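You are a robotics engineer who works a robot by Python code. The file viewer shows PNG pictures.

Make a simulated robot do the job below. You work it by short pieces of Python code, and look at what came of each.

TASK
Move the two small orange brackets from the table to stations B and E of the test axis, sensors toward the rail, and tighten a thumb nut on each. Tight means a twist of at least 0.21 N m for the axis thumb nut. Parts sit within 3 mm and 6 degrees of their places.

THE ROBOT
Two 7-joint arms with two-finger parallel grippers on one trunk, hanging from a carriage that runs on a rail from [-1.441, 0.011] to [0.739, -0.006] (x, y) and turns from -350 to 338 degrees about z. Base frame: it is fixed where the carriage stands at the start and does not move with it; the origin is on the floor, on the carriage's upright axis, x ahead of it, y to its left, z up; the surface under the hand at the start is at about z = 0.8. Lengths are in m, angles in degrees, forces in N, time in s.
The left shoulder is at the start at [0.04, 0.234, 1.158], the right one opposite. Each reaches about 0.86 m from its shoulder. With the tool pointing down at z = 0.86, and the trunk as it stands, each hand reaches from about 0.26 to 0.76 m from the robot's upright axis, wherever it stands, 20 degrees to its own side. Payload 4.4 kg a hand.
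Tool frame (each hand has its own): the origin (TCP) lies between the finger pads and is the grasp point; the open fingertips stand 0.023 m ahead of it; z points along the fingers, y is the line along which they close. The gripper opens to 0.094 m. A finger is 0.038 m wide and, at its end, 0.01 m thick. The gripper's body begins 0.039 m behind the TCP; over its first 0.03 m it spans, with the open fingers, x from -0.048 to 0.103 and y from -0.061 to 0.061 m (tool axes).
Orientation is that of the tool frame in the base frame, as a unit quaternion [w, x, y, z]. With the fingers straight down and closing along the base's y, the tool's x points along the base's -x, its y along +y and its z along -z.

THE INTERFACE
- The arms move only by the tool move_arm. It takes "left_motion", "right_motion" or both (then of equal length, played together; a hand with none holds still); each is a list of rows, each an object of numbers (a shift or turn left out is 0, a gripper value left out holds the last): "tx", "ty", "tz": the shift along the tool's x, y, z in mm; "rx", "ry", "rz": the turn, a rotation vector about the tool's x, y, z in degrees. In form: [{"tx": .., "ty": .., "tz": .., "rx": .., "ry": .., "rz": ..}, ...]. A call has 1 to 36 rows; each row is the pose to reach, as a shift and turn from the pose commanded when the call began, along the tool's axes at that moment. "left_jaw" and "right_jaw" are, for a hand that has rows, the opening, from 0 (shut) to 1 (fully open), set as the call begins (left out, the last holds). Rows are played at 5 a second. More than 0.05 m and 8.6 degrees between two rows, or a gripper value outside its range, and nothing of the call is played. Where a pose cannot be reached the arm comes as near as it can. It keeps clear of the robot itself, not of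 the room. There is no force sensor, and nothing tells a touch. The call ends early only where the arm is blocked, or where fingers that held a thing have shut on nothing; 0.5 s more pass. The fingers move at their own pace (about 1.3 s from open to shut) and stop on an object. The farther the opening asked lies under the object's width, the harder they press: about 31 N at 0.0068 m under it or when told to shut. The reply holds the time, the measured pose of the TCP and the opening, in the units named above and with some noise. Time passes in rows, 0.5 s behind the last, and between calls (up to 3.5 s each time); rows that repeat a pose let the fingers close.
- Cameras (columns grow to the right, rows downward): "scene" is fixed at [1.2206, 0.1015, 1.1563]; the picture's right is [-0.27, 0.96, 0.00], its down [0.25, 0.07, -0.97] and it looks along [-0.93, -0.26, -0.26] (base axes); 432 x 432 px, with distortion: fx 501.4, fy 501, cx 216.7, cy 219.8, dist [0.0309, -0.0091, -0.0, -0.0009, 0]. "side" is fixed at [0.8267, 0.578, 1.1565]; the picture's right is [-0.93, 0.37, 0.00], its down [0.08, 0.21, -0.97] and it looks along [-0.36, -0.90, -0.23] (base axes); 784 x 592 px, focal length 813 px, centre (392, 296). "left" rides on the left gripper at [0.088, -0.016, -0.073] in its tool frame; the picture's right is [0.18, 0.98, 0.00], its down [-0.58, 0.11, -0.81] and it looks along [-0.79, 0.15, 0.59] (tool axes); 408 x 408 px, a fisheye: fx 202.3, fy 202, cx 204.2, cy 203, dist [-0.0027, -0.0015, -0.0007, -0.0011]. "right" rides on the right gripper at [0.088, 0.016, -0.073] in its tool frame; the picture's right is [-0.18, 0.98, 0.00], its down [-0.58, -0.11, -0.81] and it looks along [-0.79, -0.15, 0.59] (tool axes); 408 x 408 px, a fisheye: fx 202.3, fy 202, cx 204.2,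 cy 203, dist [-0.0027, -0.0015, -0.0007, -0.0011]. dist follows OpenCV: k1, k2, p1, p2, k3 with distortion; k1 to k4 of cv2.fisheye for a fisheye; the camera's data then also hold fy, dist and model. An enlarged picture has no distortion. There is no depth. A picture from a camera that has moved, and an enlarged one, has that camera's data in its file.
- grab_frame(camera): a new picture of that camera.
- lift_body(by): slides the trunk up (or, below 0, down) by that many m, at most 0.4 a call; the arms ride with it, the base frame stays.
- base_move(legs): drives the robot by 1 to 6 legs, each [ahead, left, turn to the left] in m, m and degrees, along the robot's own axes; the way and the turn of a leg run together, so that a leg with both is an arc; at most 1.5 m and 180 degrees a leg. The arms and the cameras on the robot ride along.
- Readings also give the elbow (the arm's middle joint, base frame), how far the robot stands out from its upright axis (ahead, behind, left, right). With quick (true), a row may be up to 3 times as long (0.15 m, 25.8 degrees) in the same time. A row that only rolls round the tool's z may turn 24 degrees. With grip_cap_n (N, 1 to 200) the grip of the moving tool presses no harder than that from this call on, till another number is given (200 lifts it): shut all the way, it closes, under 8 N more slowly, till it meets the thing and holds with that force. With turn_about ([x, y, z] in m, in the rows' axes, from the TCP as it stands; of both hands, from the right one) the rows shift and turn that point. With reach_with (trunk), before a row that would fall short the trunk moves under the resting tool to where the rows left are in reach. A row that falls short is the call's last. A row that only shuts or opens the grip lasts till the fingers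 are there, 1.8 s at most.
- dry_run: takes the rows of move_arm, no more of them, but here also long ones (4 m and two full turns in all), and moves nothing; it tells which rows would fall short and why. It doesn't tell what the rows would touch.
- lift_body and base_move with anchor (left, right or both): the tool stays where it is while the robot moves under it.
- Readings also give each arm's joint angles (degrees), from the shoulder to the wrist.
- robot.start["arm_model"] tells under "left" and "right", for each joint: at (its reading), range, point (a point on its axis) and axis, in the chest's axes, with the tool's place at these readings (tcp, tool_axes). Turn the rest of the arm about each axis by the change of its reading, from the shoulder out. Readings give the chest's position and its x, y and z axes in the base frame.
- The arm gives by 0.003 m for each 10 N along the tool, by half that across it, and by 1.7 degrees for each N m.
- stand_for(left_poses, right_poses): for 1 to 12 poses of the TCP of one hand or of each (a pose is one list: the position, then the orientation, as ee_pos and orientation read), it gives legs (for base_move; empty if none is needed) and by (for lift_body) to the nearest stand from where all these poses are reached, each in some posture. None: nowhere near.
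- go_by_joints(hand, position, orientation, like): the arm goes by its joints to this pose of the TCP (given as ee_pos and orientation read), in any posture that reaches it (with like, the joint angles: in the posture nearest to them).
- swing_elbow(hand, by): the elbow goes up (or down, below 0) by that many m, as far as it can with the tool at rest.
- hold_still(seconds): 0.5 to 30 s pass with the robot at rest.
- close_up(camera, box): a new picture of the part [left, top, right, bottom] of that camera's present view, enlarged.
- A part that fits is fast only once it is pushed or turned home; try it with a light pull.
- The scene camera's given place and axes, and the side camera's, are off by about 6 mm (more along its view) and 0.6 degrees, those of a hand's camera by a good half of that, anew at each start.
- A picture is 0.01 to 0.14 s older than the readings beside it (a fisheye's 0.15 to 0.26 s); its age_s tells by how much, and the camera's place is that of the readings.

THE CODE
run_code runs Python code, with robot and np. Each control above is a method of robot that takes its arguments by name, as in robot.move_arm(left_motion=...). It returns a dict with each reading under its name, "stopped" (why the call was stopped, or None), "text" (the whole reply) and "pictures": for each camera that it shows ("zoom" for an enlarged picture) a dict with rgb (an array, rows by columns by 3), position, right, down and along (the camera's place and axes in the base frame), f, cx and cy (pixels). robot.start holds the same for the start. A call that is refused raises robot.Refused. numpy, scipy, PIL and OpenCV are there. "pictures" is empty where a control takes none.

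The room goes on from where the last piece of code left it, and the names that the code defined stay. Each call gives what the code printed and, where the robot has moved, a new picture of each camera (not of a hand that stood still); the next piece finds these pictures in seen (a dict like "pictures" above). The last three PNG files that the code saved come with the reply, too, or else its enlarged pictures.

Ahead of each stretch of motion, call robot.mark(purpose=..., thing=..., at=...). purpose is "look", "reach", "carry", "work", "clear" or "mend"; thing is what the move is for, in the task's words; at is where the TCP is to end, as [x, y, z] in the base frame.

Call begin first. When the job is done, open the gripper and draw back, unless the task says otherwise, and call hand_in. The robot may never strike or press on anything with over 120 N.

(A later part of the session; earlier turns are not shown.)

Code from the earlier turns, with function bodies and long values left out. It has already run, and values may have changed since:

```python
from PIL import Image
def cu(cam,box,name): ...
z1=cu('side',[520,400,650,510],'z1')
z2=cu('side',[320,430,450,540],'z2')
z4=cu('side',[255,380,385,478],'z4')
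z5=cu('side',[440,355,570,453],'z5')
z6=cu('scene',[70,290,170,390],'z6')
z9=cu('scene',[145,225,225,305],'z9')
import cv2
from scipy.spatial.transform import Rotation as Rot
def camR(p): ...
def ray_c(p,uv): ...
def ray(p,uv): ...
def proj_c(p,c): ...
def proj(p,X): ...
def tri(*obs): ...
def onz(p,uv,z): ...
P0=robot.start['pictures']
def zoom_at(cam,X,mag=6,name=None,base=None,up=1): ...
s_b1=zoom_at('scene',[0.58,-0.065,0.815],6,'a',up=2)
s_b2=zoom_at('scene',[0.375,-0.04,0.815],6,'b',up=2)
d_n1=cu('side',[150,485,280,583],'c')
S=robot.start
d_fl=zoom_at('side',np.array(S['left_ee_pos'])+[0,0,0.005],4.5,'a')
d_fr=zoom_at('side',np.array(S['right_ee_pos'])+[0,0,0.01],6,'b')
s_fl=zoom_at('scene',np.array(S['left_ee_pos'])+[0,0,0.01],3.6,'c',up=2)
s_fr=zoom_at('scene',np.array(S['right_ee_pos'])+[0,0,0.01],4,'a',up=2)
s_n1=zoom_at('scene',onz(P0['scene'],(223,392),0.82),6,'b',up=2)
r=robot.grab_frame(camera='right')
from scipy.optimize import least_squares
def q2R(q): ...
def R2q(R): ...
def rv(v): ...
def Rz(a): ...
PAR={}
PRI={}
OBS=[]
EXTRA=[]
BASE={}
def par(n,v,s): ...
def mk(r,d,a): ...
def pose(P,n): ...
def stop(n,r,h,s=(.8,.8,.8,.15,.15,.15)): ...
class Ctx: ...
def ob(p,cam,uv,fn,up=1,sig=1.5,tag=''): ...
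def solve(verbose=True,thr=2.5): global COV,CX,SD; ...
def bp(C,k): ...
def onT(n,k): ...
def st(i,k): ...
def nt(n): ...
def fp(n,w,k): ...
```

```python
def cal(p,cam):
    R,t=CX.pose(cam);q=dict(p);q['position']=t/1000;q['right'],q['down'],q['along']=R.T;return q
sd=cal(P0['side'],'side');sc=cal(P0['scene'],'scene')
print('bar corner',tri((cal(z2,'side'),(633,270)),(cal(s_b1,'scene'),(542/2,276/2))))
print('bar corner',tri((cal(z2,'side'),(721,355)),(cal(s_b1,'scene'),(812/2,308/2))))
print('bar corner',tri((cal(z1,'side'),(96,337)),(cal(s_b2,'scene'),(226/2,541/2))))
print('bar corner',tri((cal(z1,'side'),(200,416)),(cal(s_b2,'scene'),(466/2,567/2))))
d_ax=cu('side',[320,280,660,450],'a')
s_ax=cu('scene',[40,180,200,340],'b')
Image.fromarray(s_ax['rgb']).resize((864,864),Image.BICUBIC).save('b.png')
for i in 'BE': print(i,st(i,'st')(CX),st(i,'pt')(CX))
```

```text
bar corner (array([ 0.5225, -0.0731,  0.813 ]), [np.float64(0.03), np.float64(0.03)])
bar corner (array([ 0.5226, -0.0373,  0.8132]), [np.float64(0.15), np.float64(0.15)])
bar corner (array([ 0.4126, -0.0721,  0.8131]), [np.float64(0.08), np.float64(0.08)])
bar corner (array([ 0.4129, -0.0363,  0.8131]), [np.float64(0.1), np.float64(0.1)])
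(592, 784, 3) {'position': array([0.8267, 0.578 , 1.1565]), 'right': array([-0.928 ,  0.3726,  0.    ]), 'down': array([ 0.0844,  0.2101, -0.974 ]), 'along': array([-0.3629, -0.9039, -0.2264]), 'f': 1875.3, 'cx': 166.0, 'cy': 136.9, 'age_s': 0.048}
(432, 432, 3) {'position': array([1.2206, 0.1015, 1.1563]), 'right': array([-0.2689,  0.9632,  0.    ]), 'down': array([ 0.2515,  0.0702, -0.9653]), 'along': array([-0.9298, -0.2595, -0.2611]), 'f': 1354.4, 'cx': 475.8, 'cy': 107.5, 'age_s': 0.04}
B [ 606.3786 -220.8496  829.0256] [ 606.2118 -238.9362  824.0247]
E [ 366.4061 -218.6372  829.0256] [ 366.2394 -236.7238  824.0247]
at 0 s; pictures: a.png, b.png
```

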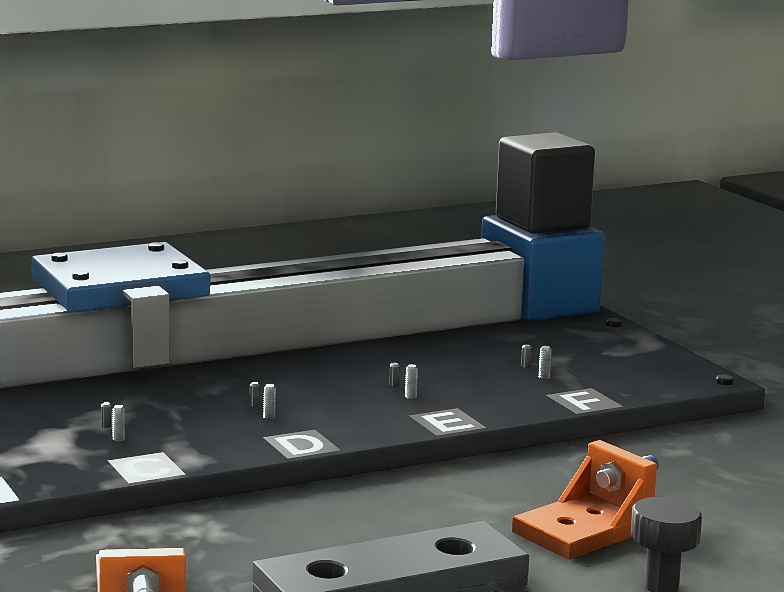

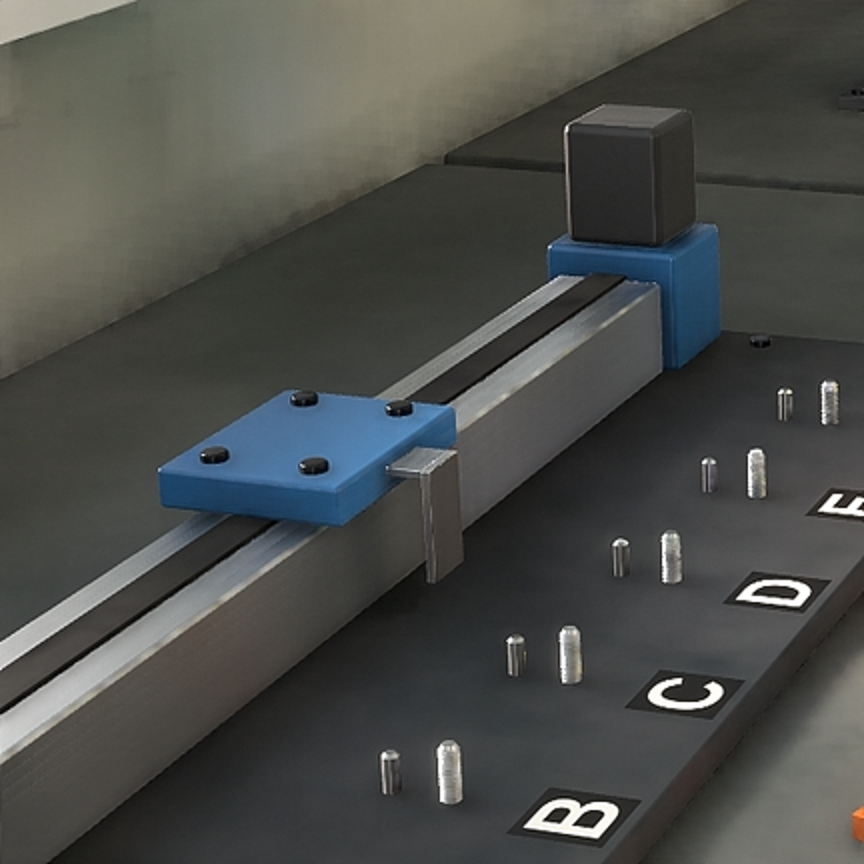

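```python
A=cal(d_ax,'side');B=cal(s_ax,'scene')
for n,a,b in[('slide screw',(81,275),(313,464)),('slide screw',(180,263),(399,406)),('slide screw',(59,256),(214,453)),('flag',(135,297),(424,473)),('rail top end',(522,258),(658,288)),('block',(528,239),(671,254)),('motor',(534,150),(654,136)),('motor2',(594,146),(692,112))]:
    print(n,tri((A,a),(B,np.array(b)/2)))
AM=S['arm_model']
def fk(h,q,pts=False):
    m=AM[h];R=np.eye(3);t=np.zeros(3);P=[]
    for i in range(7):
        a=np.array(m['axis'][i]);a=a/np.linalg.norm(a);p=np.array(m['point'][i]);P.append(R@p+t)
        Ri=rv(a*(q[i]-m['at'][i]));t=t+R@(p-Ri@p);R=R@Ri
    out=(R@np.array(m['tool_axes']).T,R@np.array(m['tcp'])+t)
    return out+(P,) if pts else out
def Rdown(hd): return Rz(hd)@np.diag([1.,-1,-1])
def ik(h,pos,hd,chest,q0=None):
    m=AM[h];q0=np.array(m['at'] if q0 is None else q0);lo,hi=np.array(m['range']).T
    def f(q):
        R,t=fk(h,q);return np.concatenate([(t+chest-pos)*1000,np.degrees(Rot.from_matrix(R@Rdown(hd).T).as_rotvec())*3,(q-q0)[:6]*.003])
    s=least_squares(f,np.clip(q0,lo+.1,hi-.1),bounds=(lo,hi));return s.x.round(0),round(np.linalg.norm(s.fun[:6]),1),(fk(h,s.x,True)[2][3]+chest).round(2)
T={'b1':([.571,-.076,.826],251.5),'B':([.606,-.24,.84],89.5),'n1':([.734,-.033,.842],180),'Bn':([.606,-.221,.87],180),'b2':([.353,-.074,.826],13),'E':([.366,-.238,.84],89.5),'n2':([.362,-.014,.842],180),'En':([.366,-.219,.87],180)}
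for cx in(0,.1):
  for h in('left','right'):
    for k,(p,hd) in T.items(): print(cx,h,k,*ik(h,np.array(p),hd,np.array([cx,0,1.157])))
```

```text
slide screw (array([ 0.5133, -0.3102,  0.8681]), [np.float64(0.22), np.float64(0.22)])
slide screw (array([ 0.4577, -0.3091,  0.8686]), [np.float64(0.06), np.float64(0.06)])
slide screw (array([ 0.5137, -0.3445,  0.8688]), [np.float64(0.03), np.float64(0.03)])
flag (array([ 0.4939, -0.2825,  0.8614]), [np.float64(0.39), np.float64(0.39)])
rail top end (array([ 0.248 , -0.3029,  0.8495]), [np.float64(0.75), np.float64(0.75)])
block (array([ 0.2488, -0.2964,  0.8635]), [np.float64(0.12), np.float64(0.12)])
motor (array([ 0.2423, -0.3046,  0.9116]), [np.float64(1.38), np.float64(1.38)])
motor2 (array([ 0.2022, -0.3039,  0.9116]), [np.float64(0.51), np.float64(0.51)])
0 left b1 [ 66.  -2. -77.  60.  62. -89. 131.] 0.0 [0.38 0.19 1.01]
0 left B [ 74. -23. -90.  32.  76. -70. -34.] 48.7 [0.36 0.06 1.06]
0 left n1 [ 73. -18. -35.  10.  28. -73.  24.] 41.9 [0.38 0.1  1.08]
0 left Bn [ 77. -23. -90.  31.  79. -75.  55.] 34.3 [0.36 0.06 1.08]
0 left b2 [ 58.   7. -86. 106.  59. -98. -71.] 0.0 [0.36 0.25 0.96]
0 left E [ 62. -18. -87.  75.  61. -94.   1.] 0.0 [0.35 0.09 1.  ]
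0 left n2 [ 58.  16. -83. 114.  61. -99.  93.] 0.0 [0.35 0.31 0.97]
0 left En [ 64. -15. -85.  81.  64. -97.  94.] 0.0 [0.36 0.11 1.01]
0 right b1 [ 66.  20. -80.  79.  68. -87. -14.] 0.0 [ 0.37 -0.33  1.01]
0 right B [ 66.  35. -75.  77.  71. -86. 130.] 0.0 [ 0.34 -0.43  1.03]
0 right n1 [ 74. -12. -53.  10.  48. -75.  20.] 26.6 [ 0.39 -0.13  1.08]
0 right Bn [ 68.  34. -75.  79.  72. -90.  43.] 0.0 [ 0.35 -0.42  1.04]
0 right b2 [ 103.   20. -147.  115.  164.   -9.  172.] 118.8 [ 0.39 -0.34  1.21]
0 right E [ 56.  58. -80. 129.  64. -87. 161.] 0.0 [ 0.23 -0.53  1.03]
0 right n2 [ 61.  21. -87. 117.  63. -96.  94.] 0.0 [ 0.36 -0.34  0.99]
0 right En [ 59.  55. -78. 131.  68. -91.  74.] 0.0 [ 0.25 -0.52  1.04]
0.1 left b1 [ 61.   5. -81.  86.  61. -94. 149.] 0.0 [0.47 0.24 0.98]
0.1 left B [ 71. -23. -90.  45.  73. -81. -22.] 8.6 [0.46 0.06 1.05]
0.1 left n1 [ 70.  -3. -75.  46.  64. -87.  47.] 0.0 [0.49 0.18 1.03]
0.1 left Bn [ 70. -21. -80.  49.  64. -90.  68.] 0.0 [0.46 0.07 1.04]
0.1 left b2 [  56.    5.  -94.  119.   57. -101.  -55.] 0.0 [0.45 0.24 0.94]
0.1 left E [ 59. -19. -93.  89.  61. -96.  16.] 0.0 [0.43 0.08 0.98]
0.1 left n2 [  56.   14.  -91.  128.   58. -103.  110.] 0.0 [0.45 0.3  0.95]
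0.1 left En [ 62. -17. -91.  95.  64. -99. 110.] 0.0 [0.45 0.1  0.99]
0.1 right b1 [ 62.  27. -82. 102.  65. -90.   1.] 0.0 [ 0.45 -0.38  1.  ]
0.1 right B [ 61.  46. -76. 102.  69. -87. 144.] 0.0 [ 0.39 -0.48  1.03]
0.1 right n1 [ 71.   8. -80.  57.  70. -86.  48.] 0.0 [ 0.5  -0.25  1.04]
0.1 right Bn [ 64.  45. -75. 104.  71. -91.  57.] 0.0 [ 0.4  -0.48  1.04]
0.1 right b2 [  98.   21. -147.  130.  164.   10.  172.] 135.3 [ 0.5  -0.35  1.18]
0.1 right E [ 53.  63. -87. 144.  57. -86. 172.] 4.4 [ 0.3  -0.55  1.04]
0.1 right n2 [  58.   19.  -93.  131.   59. -100.  110.] 0.0 [ 0.45 -0.33  0.97]
0.1 right En [ 105.   46. -140.  144.   66.  -59.   99.] 16.0 [ 0.41 -0.49  1.2 ]
at 0 s; pictures: none, as the robot has not moved
```

```python
CMD=[Rdown(180),np.array([513.0,-302.3,1137.0])]
LOG=[]
def hd_of(R): return np.degrees(np.arctan2(R[1,0],R[0,0]))%360
def rows_of(poses):
    R0,t0=CMD;out=[]
    for R,t in poses:
        d=R0.T@(t-t0);w=np.degrees(Rot.from_matrix(R0.T@R).as_rotvec())
        out.append(dict(zip(('tx','ty','tz','rx','ry','rz'),map(float,[*d,*w]))))
    return out
def show(r):
    R=q2R(r['right_orientation']);e=np.degrees(Rot.from_matrix(R@CMD[0].T).as_rotvec())
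    print('t',r['time'],'stop',r['stopped'],'| cmd',CMD[1].round(1),round(hd_of(CMD[0]),1),'| err',(np.array(r['right_ee_pos'])*1000-CMD[1]).round(1),e.round(2),'| w',r['right_gripper_width'],'| q',r['right_joint angles'],'chest',r['chest position'])
def play(poses,jaw=None,quiet=False,**kw):
    if jaw is not None: kw['right_jaw']=jaw
    r=robot.move_arm(right_motion=rows_of(poses),**kw)
    CMD[0],CMD[1]=poses[-1][0].copy(),np.array(poses[-1][1],float).copy()
    LOG.append((CMD[0].copy(),CMD[1].copy(),{k:v for k,v in r.items() if k!='pictures'}))
    if not quiet: show(r)
    if r['stopped']: print(r['text'])
    return r
from math import comb
def ease(x): return x*x*(3-2*x)
def curve(ctrl,R1,n,rot=(0,1),start=None):
    R0,t0=start or CMD;C=np.array([t0]+[np.array(c,float) for c in ctrl]);m=len(C)-1
    w=np.degrees(Rot.from_matrix(R1@R0.T).as_rotvec());out=[]
    for i in range(1,n+1):
        s=ease(i/n);a=ease(np.clip((i/n-rot[0])/(rot[1]-rot[0]),0,1))
        out.append((rv(w*a)@R0,sum(comb(m,k)*s**k*(1-s)**(m-k)*C[k] for k in range(m+1))))
    return out
def steps(ps):
    q=[tuple(CMD)]+ps
    return max(np.linalg.norm(a[1]-b[1]) for a,b in zip(q,q[1:])),max(np.degrees(Rot.from_matrix(a[0].T@b[0]).magnitude()) for a,b in zip(q,q[1:]))
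g1=np.array([*PAR['b1'][:2],PAR['zt'][0]])+Rz(PAR['b1'][2])@[19,0,26]
ps=curve([[560,-130,1020],g1+[0,0,110],g1+[0,0,42]],Rdown(PAR['b1'][2]+180),18,(0,.85))
print(g1,steps(ps));d=robot.dry_run(right_motion=rows_of(ps));print(d['text'])
```

```text
[571.3376 -76.1294 825.8031] (np.float64(34.62509661402504), np.float64(6.995810797251174))
every row is in reach
at 0 s; pictures: scene, side
```

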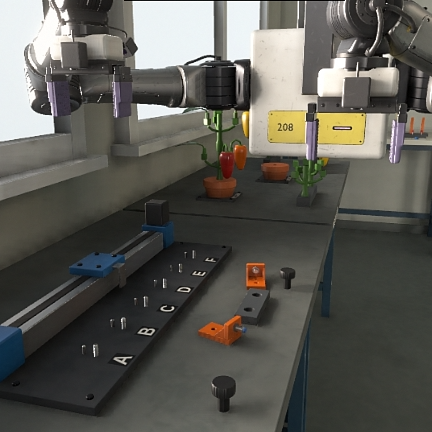

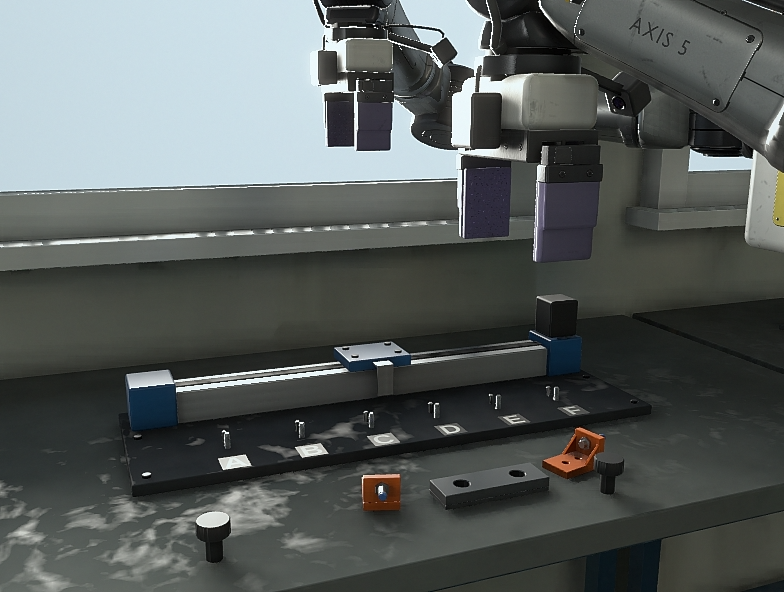

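```python
robot.mark(purpose='reach',thing='small orange bracket',at=list(g1/1000))
r1=play(ps,jaw=0.55)
stop('R1',r1,'right')
d1=zoom_at('side',(g1+[0,0,18])/1000,5,'a');s1=zoom_at('scene',(g1+[0,0,22])/1000,5,'b',up=2)
```

```text
t 4.1 stop None | cmd [571.3 -76.1 867.8] 251.5 | err [-0.6  0.2 -3.2] [-0.16  0.03  0.21] | w 0.0521 | q [76.6, 21.8, -90.2, 82.5, 78.2, -83.5, -10.3] chest [-0.0003, -0.0008, 1.1565]
at 4 s; pictures: scene, right, side, a.png, b.png
```

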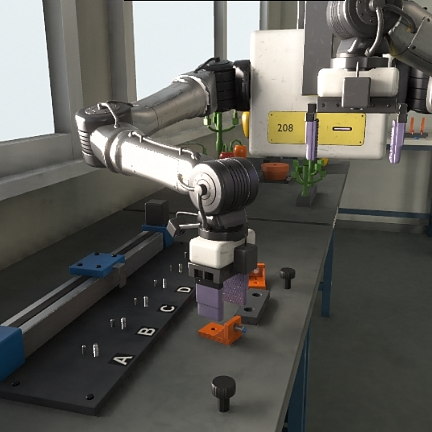

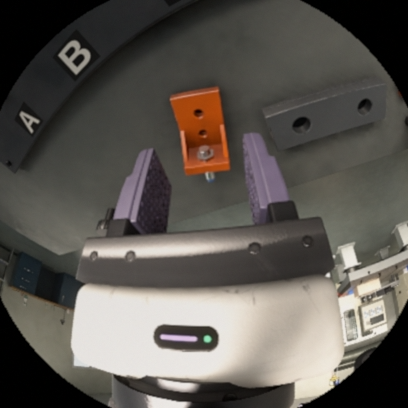

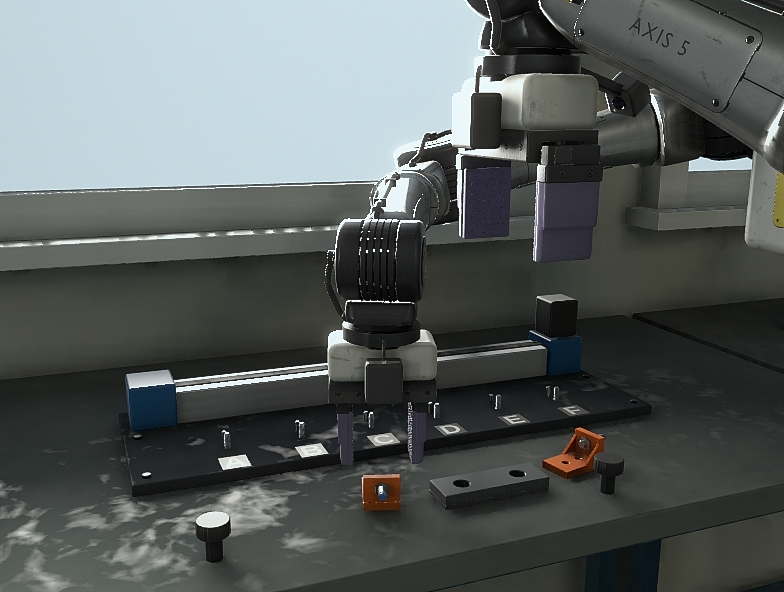

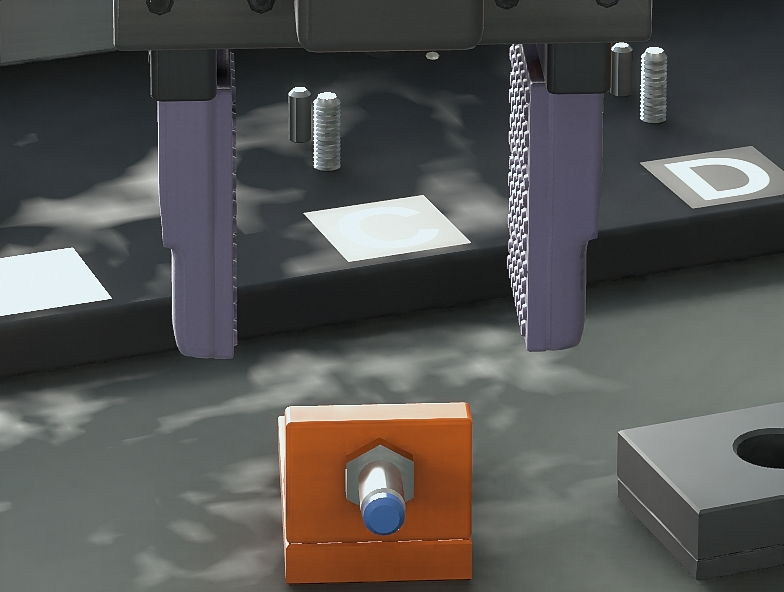

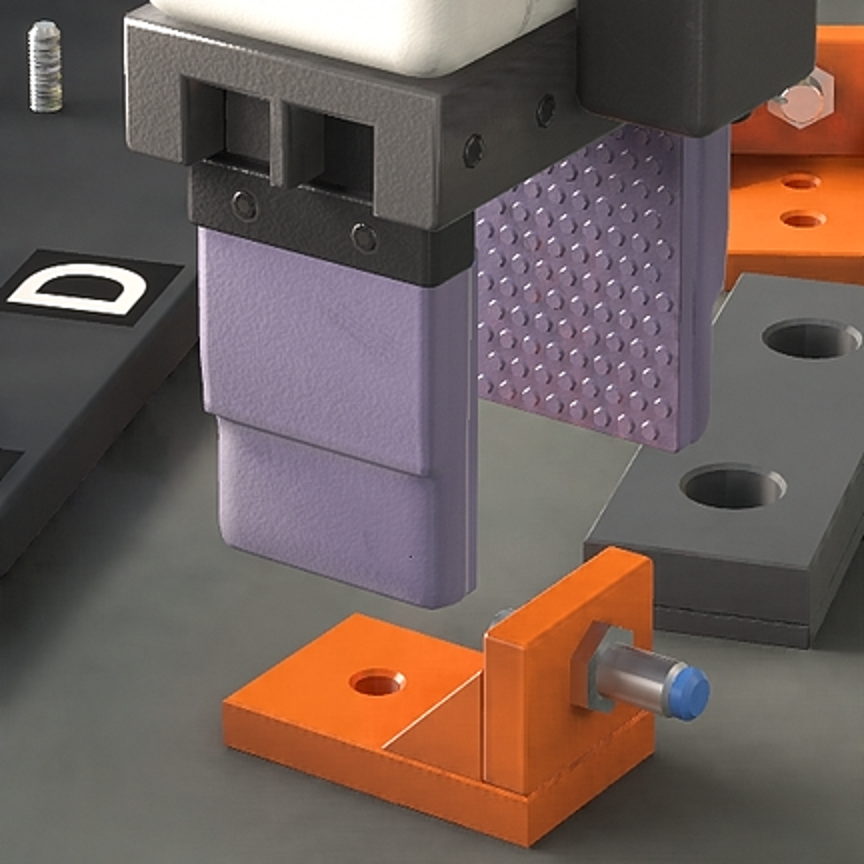

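```python
par('w1',52,1)
for k,uv in {'--z':(234,359),'-+z':(528,351),'--t':(230,89),'-+t':(531,83)}.items(): ob(d1,'side',uv,fp('R1','w1',k),1,1.5,'R1'+k)
for k,uv in {'--z':(476,593),'-+z':(677,452),'+-s':(245,205),'--s':(365,238)}.items(): ob(s1,'scene',uv,fp('R1','w1',k),2,1,'R1'+k)
solve()
for n in ('scene','side','zt','zp','b1','b2','ax','n1','n2','R1','w1'): print(n,PAR[n].round(2),SD[n].round(2))
print(CX.pose('R1'))
def fkpose(r):
    R,t=fk('right',r['right_joint angles']);return R,t*1000
print(fkpose(r1),fkpose(S))
def tcp_from_cam(p):
    R=camR(p)@BASE['right'][0].T;return np.array(p['position'])*1000-R@BASE['right'][1]
print([tcp_from_cam(p) for p in (r1['pictures']['right'],seen['right'],P0['right'])])
def hz(box,name,up=2):
    p=robot.close_up(camera='right',box=box)['pictures']['zoom']
    im=Image.fromarray(p['rgb']);im.resize((im.width*up,im.height*up),Image.BICUBIC).save(name+'.png');return p
h1=hz([130,70,270,210],'a')
h1b=hz([70,110,330,370],'b')
print(tcp_from_cam(h1))
```

```text
rms 0.47853106223900366
scene [-0.86 -5.97 -2.49 -0.1  -0.4   0.21] [1.77 0.9  1.98 0.05 0.13 0.09]
side [-0.4  -0.59 -1.99  0.15  0.28 -0.15] [1.5  1.2  2.12 0.08 0.11 0.06]
zt [798.66] [0.86]
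zp [811.38] [0.88]
b1 [565.51 -93.16  71.49] [0.59 0.73 0.26]
b2 [371.77 -68.21 193.06] [0.87 0.86 0.23]
ax [ 606.63 -220.27  269.43   80.2 ] [0.66 0.75 0.16 0.24]
n1 [734.68 -31.74] [0.77 0.84]
n2 [361.56 -12.26] [0.93 0.93]
R1 [ 1.18 -0.28 -0.81 -0.05  0.04 -0.04] [0.68 0.53 0.68 0.12 0.14 0.14]
w1 [51.92] [0.38]
(array([[-0.3133, -0.9497, -0.0016],
       [-0.9496,  0.3133, -0.0032],
       [ 0.0036,  0.0005, -1.    ]]), array([570.599 , -77.1081, 865.4157]))
(array([[-0.3137, -0.9495, -0.0004],
       [-0.9495,  0.3137, -0.0039],
       [ 0.0038, -0.0009, -1.    ]]), array([ 570.6801,  -76.5304, -289.698 ])) (array([[-1.    , -0.0009,  0.0007],
       [-0.0009,  1.    , -0.0017],
       [-0.0007, -0.0017, -1.    ]]), array([ 513.6393, -302.4314,  -20.5816]))
Traceback (most recent call last):
  File "code13", line 12, in <module>
    print([tcp_from_cam(p) for p in (r1['pictures']['right'],seen['right'],P0['right'])])
                                     ~~~~~~~~~~~~~~^^^^^^^^^
KeyError: 'right'
at 4 s; pictures: none, as the robot has not moved
```

```python
print(r1['pictures'].keys(),seen.keys())
def hz(box,name,up=2):
    p=robot.close_up(camera='right',box=box)['pictures']['zoom']
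    im=Image.fromarray(p['rgb']);im.resize((im.width*up,im.height*up),Image.BICUBIC).save(name+'.png');return p
h1=hz([130,70,270,210],'a')
h1b=hz([70,110,330,370],'b')
print(tcp_from_cam(h1),tcp_from_cam(h1b))
```

```text
dict_keys([]) dict_keys(['scene', 'right', 'left', 'side'])
[570.5255 -75.8062 866.3402] [570.5255 -75.8062 866.3402]
at 4 s; pictures: a.png, b.png
```

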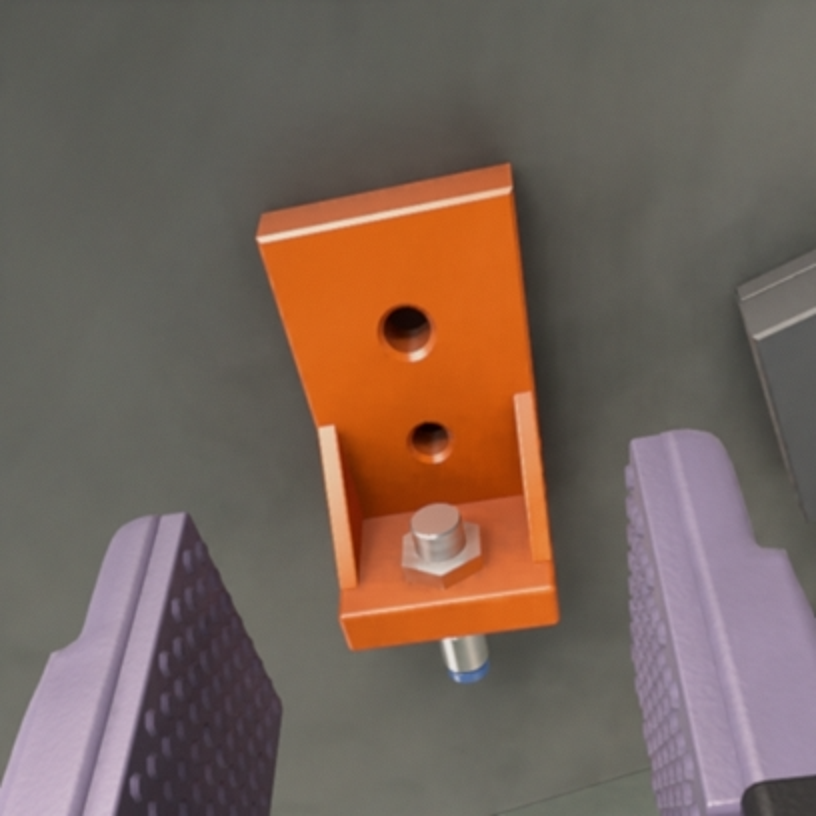

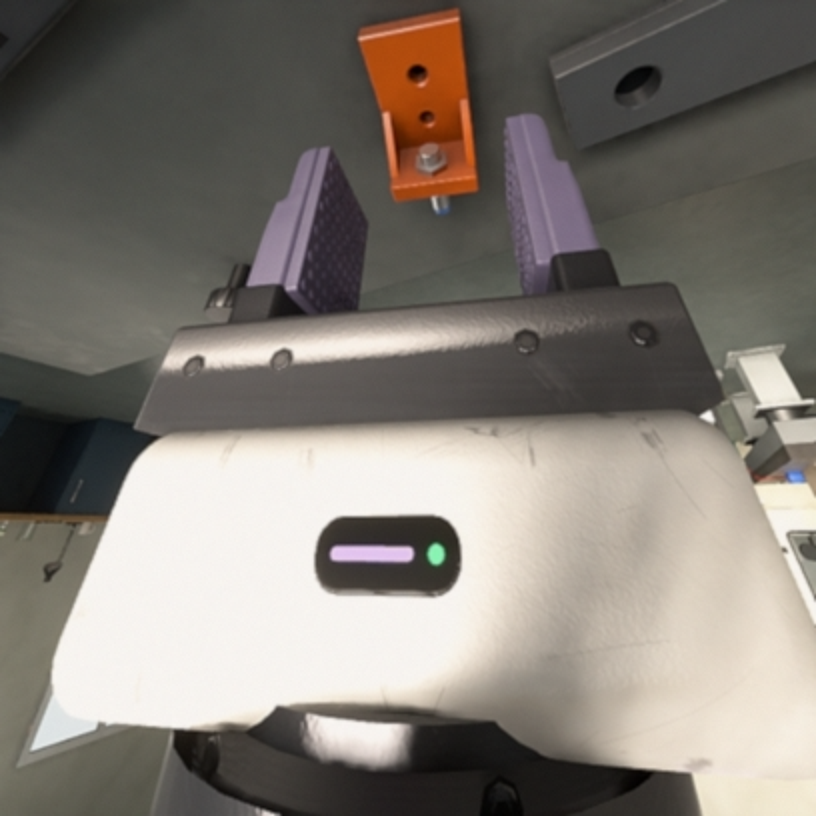

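```python
HC=('R1','right')
for k,uv in {'big':(407,333),'small':(429,442),'b-T':(257,241),'b+T':(513,190),'b-0':(262,214),'b+0':(510,163),'back':(436,520),'f-H':(352,650),'f+H':(559,623),'u-H':(340,617),'u+H':(556,588)}.items(): ob(h1,HC,uv,onT('b1',k),2,1,'h'+k)
for k,uv in {'+-z':(188,513),'++z':(630,440),'--z':(282,708),'++t':(708,808)}.items(): ob(h1,HC,uv,fp('R1','w1',k),2,1.2,'h'+k)
for k,uv in {'+-t':(290,291),'++t':(537,265)}.items(): ob(h1b,HC,uv,fp('R1','w1',k),2,1,'h'+k)
par('gs',[21,42,23,-50],5)
def gsc(n,sx,i): return lambda C: C.at(n,[sx*C['gs'][0],[-C['gs'][1],-C['gs'][2],C['gs'][2],C['gs'][1]][i],C['gs'][3]])
for i,uv in enumerate([(194,366),(281,359),(526,342),(643,333)]): ob(h1b,HC,uv,gsc('R1',1,i),2,.8,'gs')
for i,uv in enumerate([(245,245),(349,246),(610,248),(719,249)]): ob(s_fl,'scene',uv,gsc('L0',-1,i),2,.8,'gs')
for i,uv in [(0,(185,251)),(2,(482,248)),(3,(570,247))]: ob(s_fr,'scene',uv,gsc('R0',-1,i),2,.8,'gs')
for i,uv in [(0,(474,149)),(1,(546,109))]: ob(s1,'scene',uv,gsc('R1',-1,i),2,.8,'gs')
for i,uv in [(2,(309,34)),(3,(372,39))]: ob(d_fl,'side',uv,gsc('L0',-1,i),1,1.5,'gs')
def tcp_ob(n,t,s=.8): EXTRA.append(lambda C:(C.pose(n)[1]-t)/s)
tcp_ob('R1',tcp_from_cam(h1));tcp_ob('R0',tcp_from_cam(P0['right']))
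solve()
for n in PAR: print(n,PAR[n].round(2),SD[n].round(2))
print(CX.pose('R1'),CX.pose('R0'))
```

```text
rms 0.5137906511460678
  bad ('R1', 'right') [145.  145.5] h+-t [ 3.06  -0.789]
scene [ 0.27 -6.13 -1.87 -0.1  -0.47  0.18] [1.46 0.8  1.6  0.04 0.11 0.07]
side [ 0.21 -0.72 -1.43  0.15  0.24 -0.18] [1.37 1.07 1.74 0.07 0.1  0.06]
left [-0.  0.  0.  0. -0. -0.] [3.   3.   4.   0.35 0.35 0.35]
right [ 1.03  1.12  0.78  0.13 -0.01  0.1 ] [0.32 0.48 0.46 0.19 0.17 0.14]
bg [15.88 37.86 16.98  7.7  31.73  7.45 18.11 21.85 55.65 22.25] [0.19 0.23 0.07 0.13 0.17 0.25 0.14 0.22 0.36 0.35]
zt [799.01] [0.73]
zp [811.67] [0.73]
b1 [565.54 -92.81  71.57] [0.44 0.54 0.2 ]
b2 [371.85 -68.2  193.14] [0.69 0.66 0.22]
ax [ 606.69 -219.81  269.51   80.14] [0.52 0.54 0.13 0.2 ]
sh [16.41 11.38] [0.17 0.18]
n1 [734.45 -31.25] [0.62 0.67]
n2 [361.67 -12.29] [0.78 0.75]
nh [34.51] [0.23]
fg [ 18.81   0.92  23.01 -28.77] [0.13 0.17 0.39 0.43]
fs [ 10.04  15.61 -33.06] [0.14 0.29 0.44]
L0 [-0.28  1.23 -0.03 -0.   -0.01 -0.02] [0.55 0.67 0.49 0.1  0.12 0.12]
R0 [-0.12  0.42  0.85  0.09 -0.02 -0.03] [0.48 0.52 0.5  0.1  0.13 0.12]
R1 [ 0.58 -0.22 -1.28 -0.03  0.01 -0.05] [0.49 0.42 0.54 0.1  0.13 0.13]
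w1 [52.14] [0.33]
gs [ 26.31  39.52  21.76 -48.59] [0.21 0.15 0.13 0.44]
(array([[-0.3132, -0.9497, -0.001 ],
       [-0.9497,  0.3132, -0.0027],
       [ 0.0029,  0.0001, -1.    ]]), array([570.73  , -76.5179, 865.8826])) (array([[-1.    , -0.0005,  0.0003],
       [-0.0005,  1.    , -0.0015],
       [-0.0003, -0.0015, -1.    ]]), array([ 513.1204, -302.0823, 1136.8522]))
at 4 s; pictures: none, as the robot has not moved
```

```python
g1=np.array([*PAR['b1'][:2],PAR['zt'][0]])+Rz(PAR['b1'][2])@[19,0,26]
off=CX.pose('R1')[1]-CMD[1]
robot.mark(purpose='reach',thing='small orange bracket',at=list(g1/1000))
play(curve([g1-off],CMD[0],6))
r2=play([tuple(CMD)],jaw=0)
d2=zoom_at('side',(g1+[0,0,0])/1000,6,'a');s2=zoom_at('scene',(g1+[0,0,0])/1000,5,'b',up=2)
h2=hz([130,70,270,210],'c')
print(tcp_from_cam(h2))
```

```text
t 5.8 stop None | cmd [572.1 -74.4 826.9] 251.5 | err [ 0.5 -0.  -0. ] [-0.16  0.03  0.21] | w 0.0521 | q [73.2, 20.4, -91.2, 79.0, 75.6, -80.4, -11.7] chest [-0.0003, -0.0008, 1.1565]
t 6.8 stop None | cmd [572.1 -74.4 826.9] 251.5 | err [ 0.5 -0.  -0.1] [-0.16  0.03  0.21] | w 0.0338 | q [73.2, 20.4, -91.2, 79.0, 75.6, -80.4, -11.7] chest [-0.0003, -0.0008, 1.1565]
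[571.6702 -72.9619 824.9656]
at 7 s; pictures: scene, right, side, a.png, b.png, c.png
```

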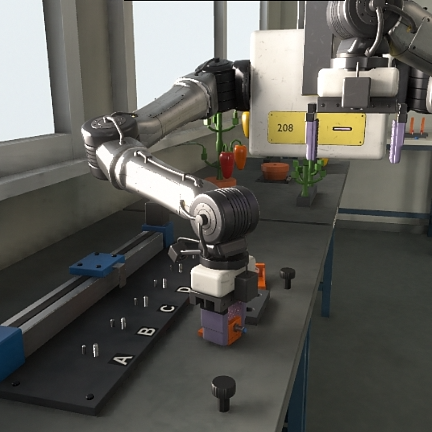

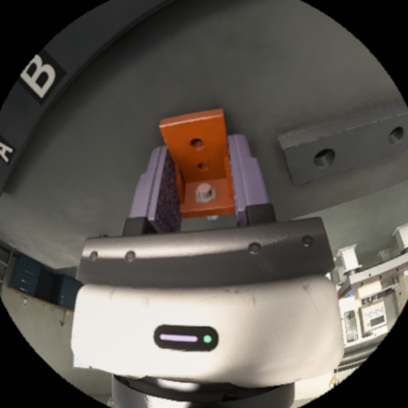

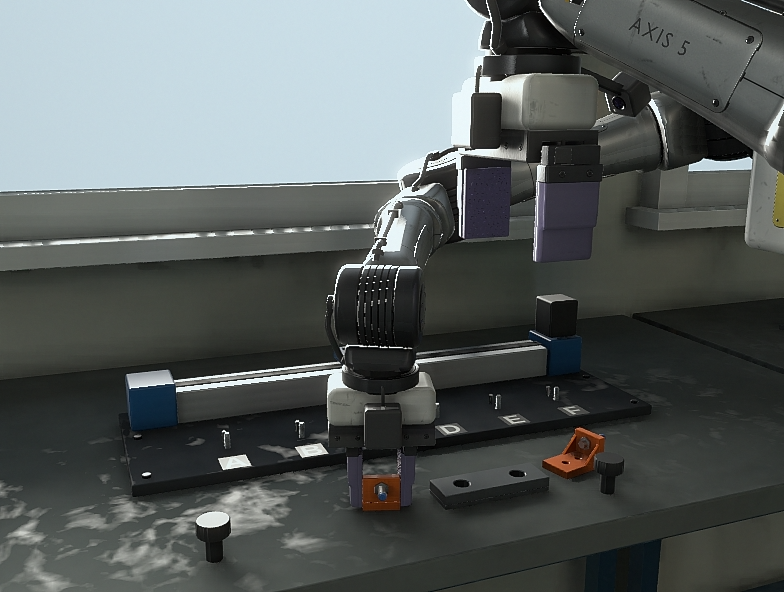

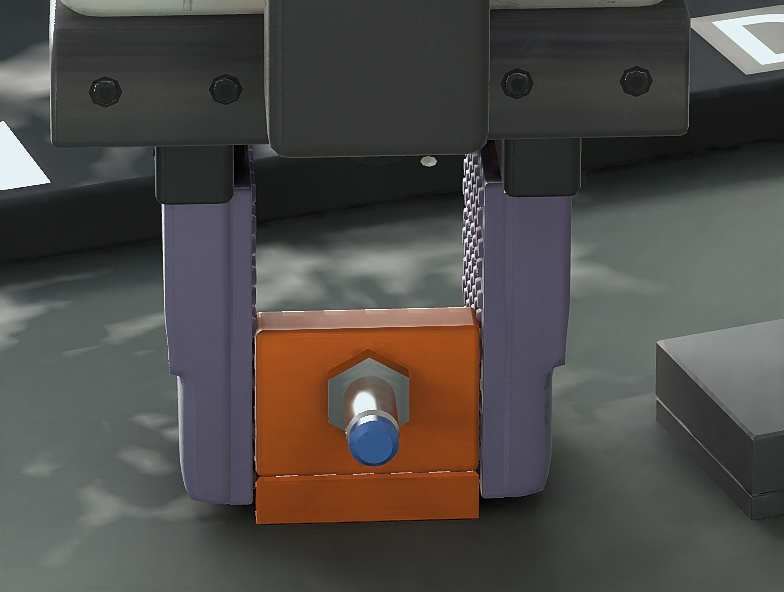

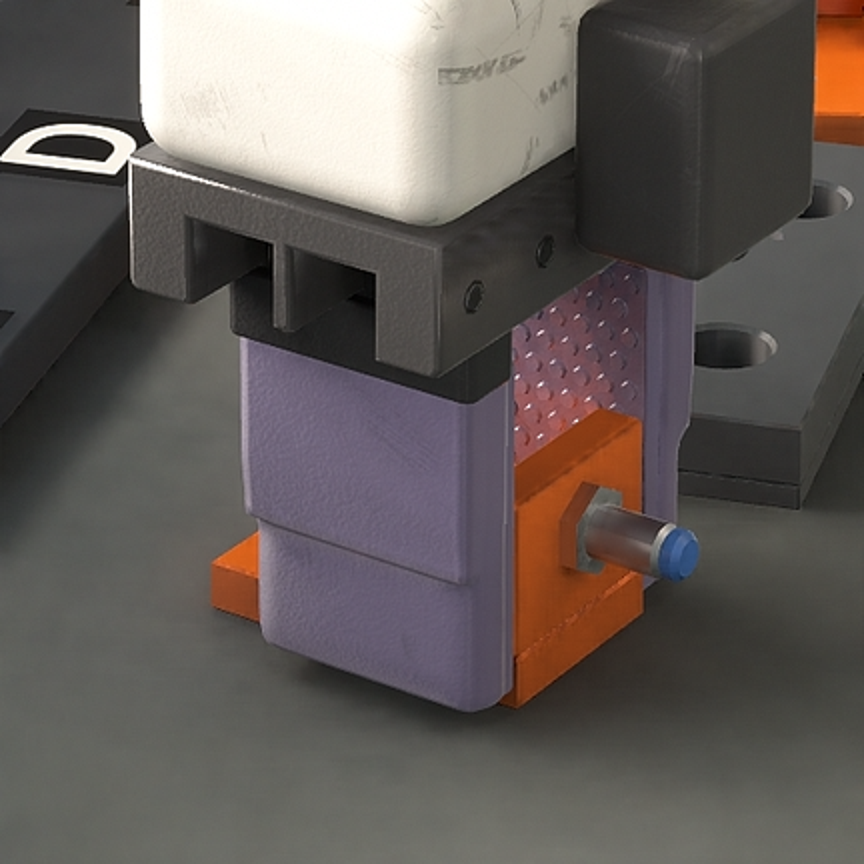

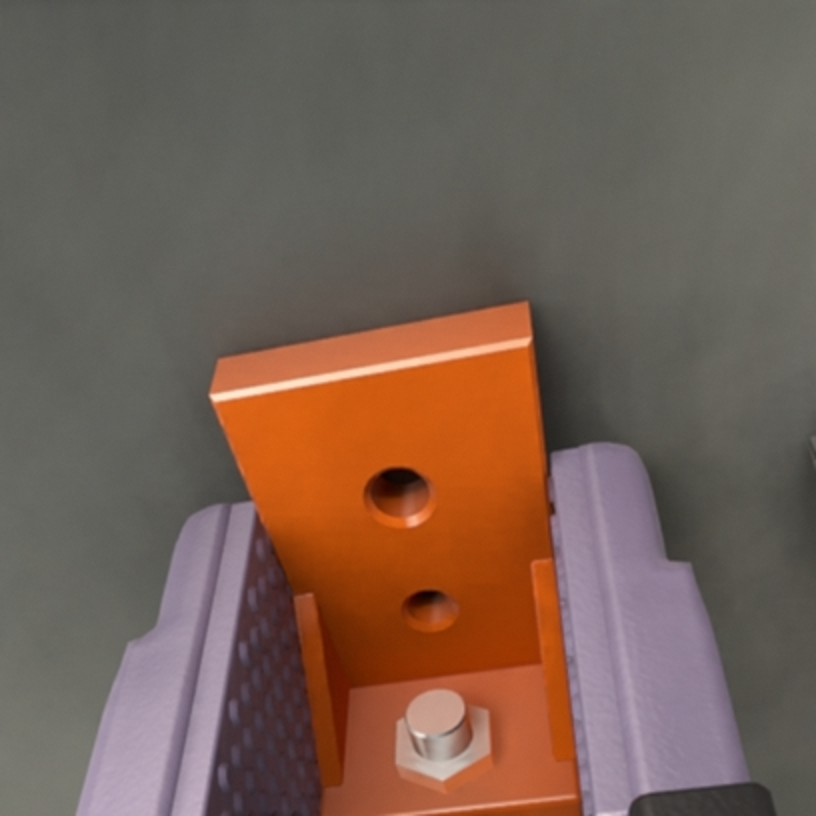

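```python
stop('R2',r2,'right');tcp_ob('R2',tcp_from_cam(h2));par('w2',33.8,1)
BASE['G1']=(np.diag([-1.,1,-1]),np.array([19,0,26.]));par('G1',np.zeros(6),[3,1,3,.5,2,.5])
def inH(n,g,k): return lambda C:C.at((n,g),bp(C,k))
HC=('R2','right')
for k,uv in {'big':(400,496),'small':(430,610),'b-T':(210,398),'b+T':(533,342),'b-0':(219,359),'b+0':(528,301),'back':(436,712)}.items(): ob(h2,HC,uv,inH('R2','G1',k),2,1,'h2'+k)
for k,uv in {'f-0':(257,524),'f+0':(479,518),'f-T':(257,477),'f+T':(479,471),'tip':(373,442)}.items(): ob(d2,'side',uv,inH('R2','G1',k),1,1.5,'d2'+k)
for k,uv in {'b-T':(210,562),'b-0':(212,607),'f-0':(516,708),'f+0':(643,613),'tip':(686,558)}.items(): ob(s2,'scene',uv,inH('R2','G1',k),2,1,'s2'+k)
for i,uv in enumerate([(105,91),(225,89),(517,83),(636,81)]): ob(d2,'side',uv,gsc('R2',-1,i),1,1.2,'gs2')
for i,uv in enumerate([(475,296),(545,251)]): ob(s2,'scene',uv,gsc('R2',-1,i),2,.8,'gs2')
for k,uv in {'--z':(252,505),'-+z':(482,499),'--t':(250,187),'-+t':(485,182)}.items(): ob(d2,'side',uv,fp('R2','w2',k),1,1.5,'R2'+k)
ob(h2,HC,(551,453),fp('R2','w2','++z'),2,1.2,'h2f')
solve()
for n in ('zt','zp','ax','G1','right'): print(n,PAR[n].round(2),SD[n].round(2))
print(CX.pose('R2'),CX.pose('R2')[1]-CMD[1])
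def trap(x,a=.25):
    x=np.clip(x,0,1);v=1/(1-a)
    return v*x*x/(2*a) if x<a else (1-v*(1-x)**2/(2*a) if x>1-a else v*(x-a/2))
def curve(ctrl,R1,n,rot=(0,1),start=None):
    R0,t0=start or CMD;C=np.array([t0]+[np.array(c,float) for c in ctrl]);m=len(C)-1
    w=np.degrees(Rot.from_matrix(R1@R0.T).as_rotvec());out=[]
    for i in range(1,n+1):
        s=ease(i/n);a=trap((i/n-rot[0])/(rot[1]-rot[0]),.15)
        out.append((rv(w*a)@R0,sum(comb(m,k)*s**k*(1-s)**(m-k)*C[k] for k in range(m+1))))
    return out
def tool_for(i,g):
    Rb=Rz(PAR['ax'][2]);tb=st(i,'sb')(CX);Rg,tg=CX.pose(g);R=Rb@Rg.T;return R,tb-R@tg
RB,tB=tool_for('B','G1');print(RB,tB,hd_of(RB))
ps=curve([CMD[1]+[0,0,130],tB+[0,0,100],tB+[0,0,24]],Rdown(hd_of(RB)-.15),27,(.12,.97))
print(steps(ps),[p[1].round(0) for p in ps[:6]]);print(robot.dry_run(right_motion=rows_of(ps))['text'])
```

```text
rms 0.532001065897739
  bad ('R1', 'right') [145.  145.5] h+-t [ 3.0798 -0.5169]
zt [799.25] [0.61]
zp [811.83] [0.63]
ax [ 606.69 -219.38  269.54   80.15] [0.45 0.47 0.12 0.18]
G1 [-0.2   0.12 -0.26  0.13 -0.18 -0.02] [0.23 0.12 0.44 0.26 0.27 0.18]
right [1.   1.05 0.86 0.1  0.   0.11] [0.3  0.45 0.41 0.17 0.16 0.13]
(array([[-0.3144, -0.9493,  0.0005],
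       [-0.9493,  0.3144, -0.0032],
       [ 0.0029, -0.0015, -1.    ]]), array([572.1195, -74.4245, 825.4666])) [-0.0302 -0.0315 -1.4678]
[[ 0.0078  1.     -0.0023]
 [ 1.     -0.0077  0.0031]
 [ 0.0031 -0.0023 -1.    ]] [ 606.4818 -238.6583  838.0225] 89.55587767410633
(np.float64(13.980232401704933), np.float64(8.30863361533285)) [array([572., -74., 828.]), array([572., -75., 833.]), array([572., -75., 840.]), array([572., -76., 849.]), array([573., -78., 859.]), array([574., -82., 869.])]
every row is in reach
at 7 s; pictures: scene, side
```

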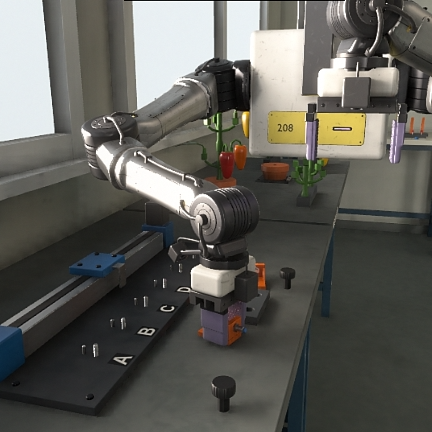

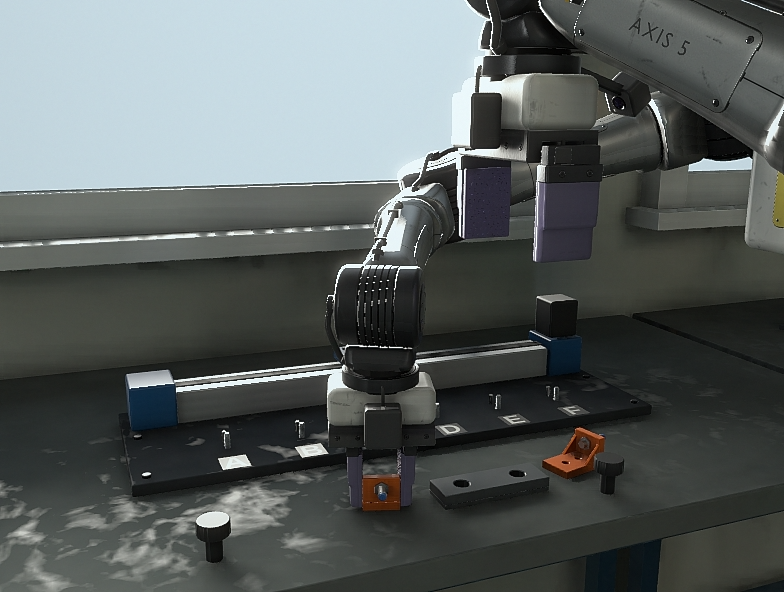

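```python
robot.mark(purpose='carry',thing='small orange bracket',at=list(tB/1000))
r3=play(ps)
d3=zoom_at('side',(tB+[0,15,14])/1000,6,'a');s3=zoom_at('scene',(tB+[0,0,10])/1000,6,'b',up=2)
h3=hz([130,70,270,210],'c')
print(tcp_from_cam(h3))
```

```text
t 9.3 stop stopped in row 11 (right hand): the held thing left the tool; the commanded pose is now the measured one | cmd [ 606.5 -238.7  862. ] 89.4 | err [-24.  119.6  49. ] [ -0.29   0.1  114.83] | w 0.0 | q [77.6, 26.8, -84.5, 84.5, 78.7, -88.8, 33.0] chest [-0.0011, -0.0007, 1.1586]
time: 9.3
left_ee_pos: [0.5315, 0.0892, 1.0863]
left_orientation: [0.0, 0.0, 1.0, -0.001]
left_gripper_width: 0.0938
left_joint angles: [80.6, 22.8, -61.6, 94.8, 82.6, -115.1, 68.2]
left_elbow: [0.3944, 0.3515, 1.1152]
right_ee_pos: [0.5825, -0.1191, 0.911]
right_orientation: [0.001, -0.21, 0.978, -0.002]
right_gripper_width: 0.0
right_joint angles: [77.6, 26.8, -84.5, 84.5, 78.7, -88.8, 33.0]
right_elbow: [0.3807, -0.3741, 1.0871]
right joints allow a turn about the tool's z of: [140.0, -200.0]
trunk travel left (down, up): [-0.295, 0.475]
robot x, y, heading: [-0.0011, -0.0003, 0.3]
stands out: [0.636, 0.094, 0.432, 0.449]
chest position: [-0.0011, -0.0007, 1.1586]
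chest axes: [[1.0, 0.0, 0.0], [0.0, 1.0, -0.0003], [0.0, 0.0003, 1.0]]
stopped in row 11 (right hand): the held thing left the tool; the commanded pose is now the measured one
[ 583.2884 -118.7221  910.3841]
at 9 s; pictures: scene, right, side, a.png, b.png, c.png
```

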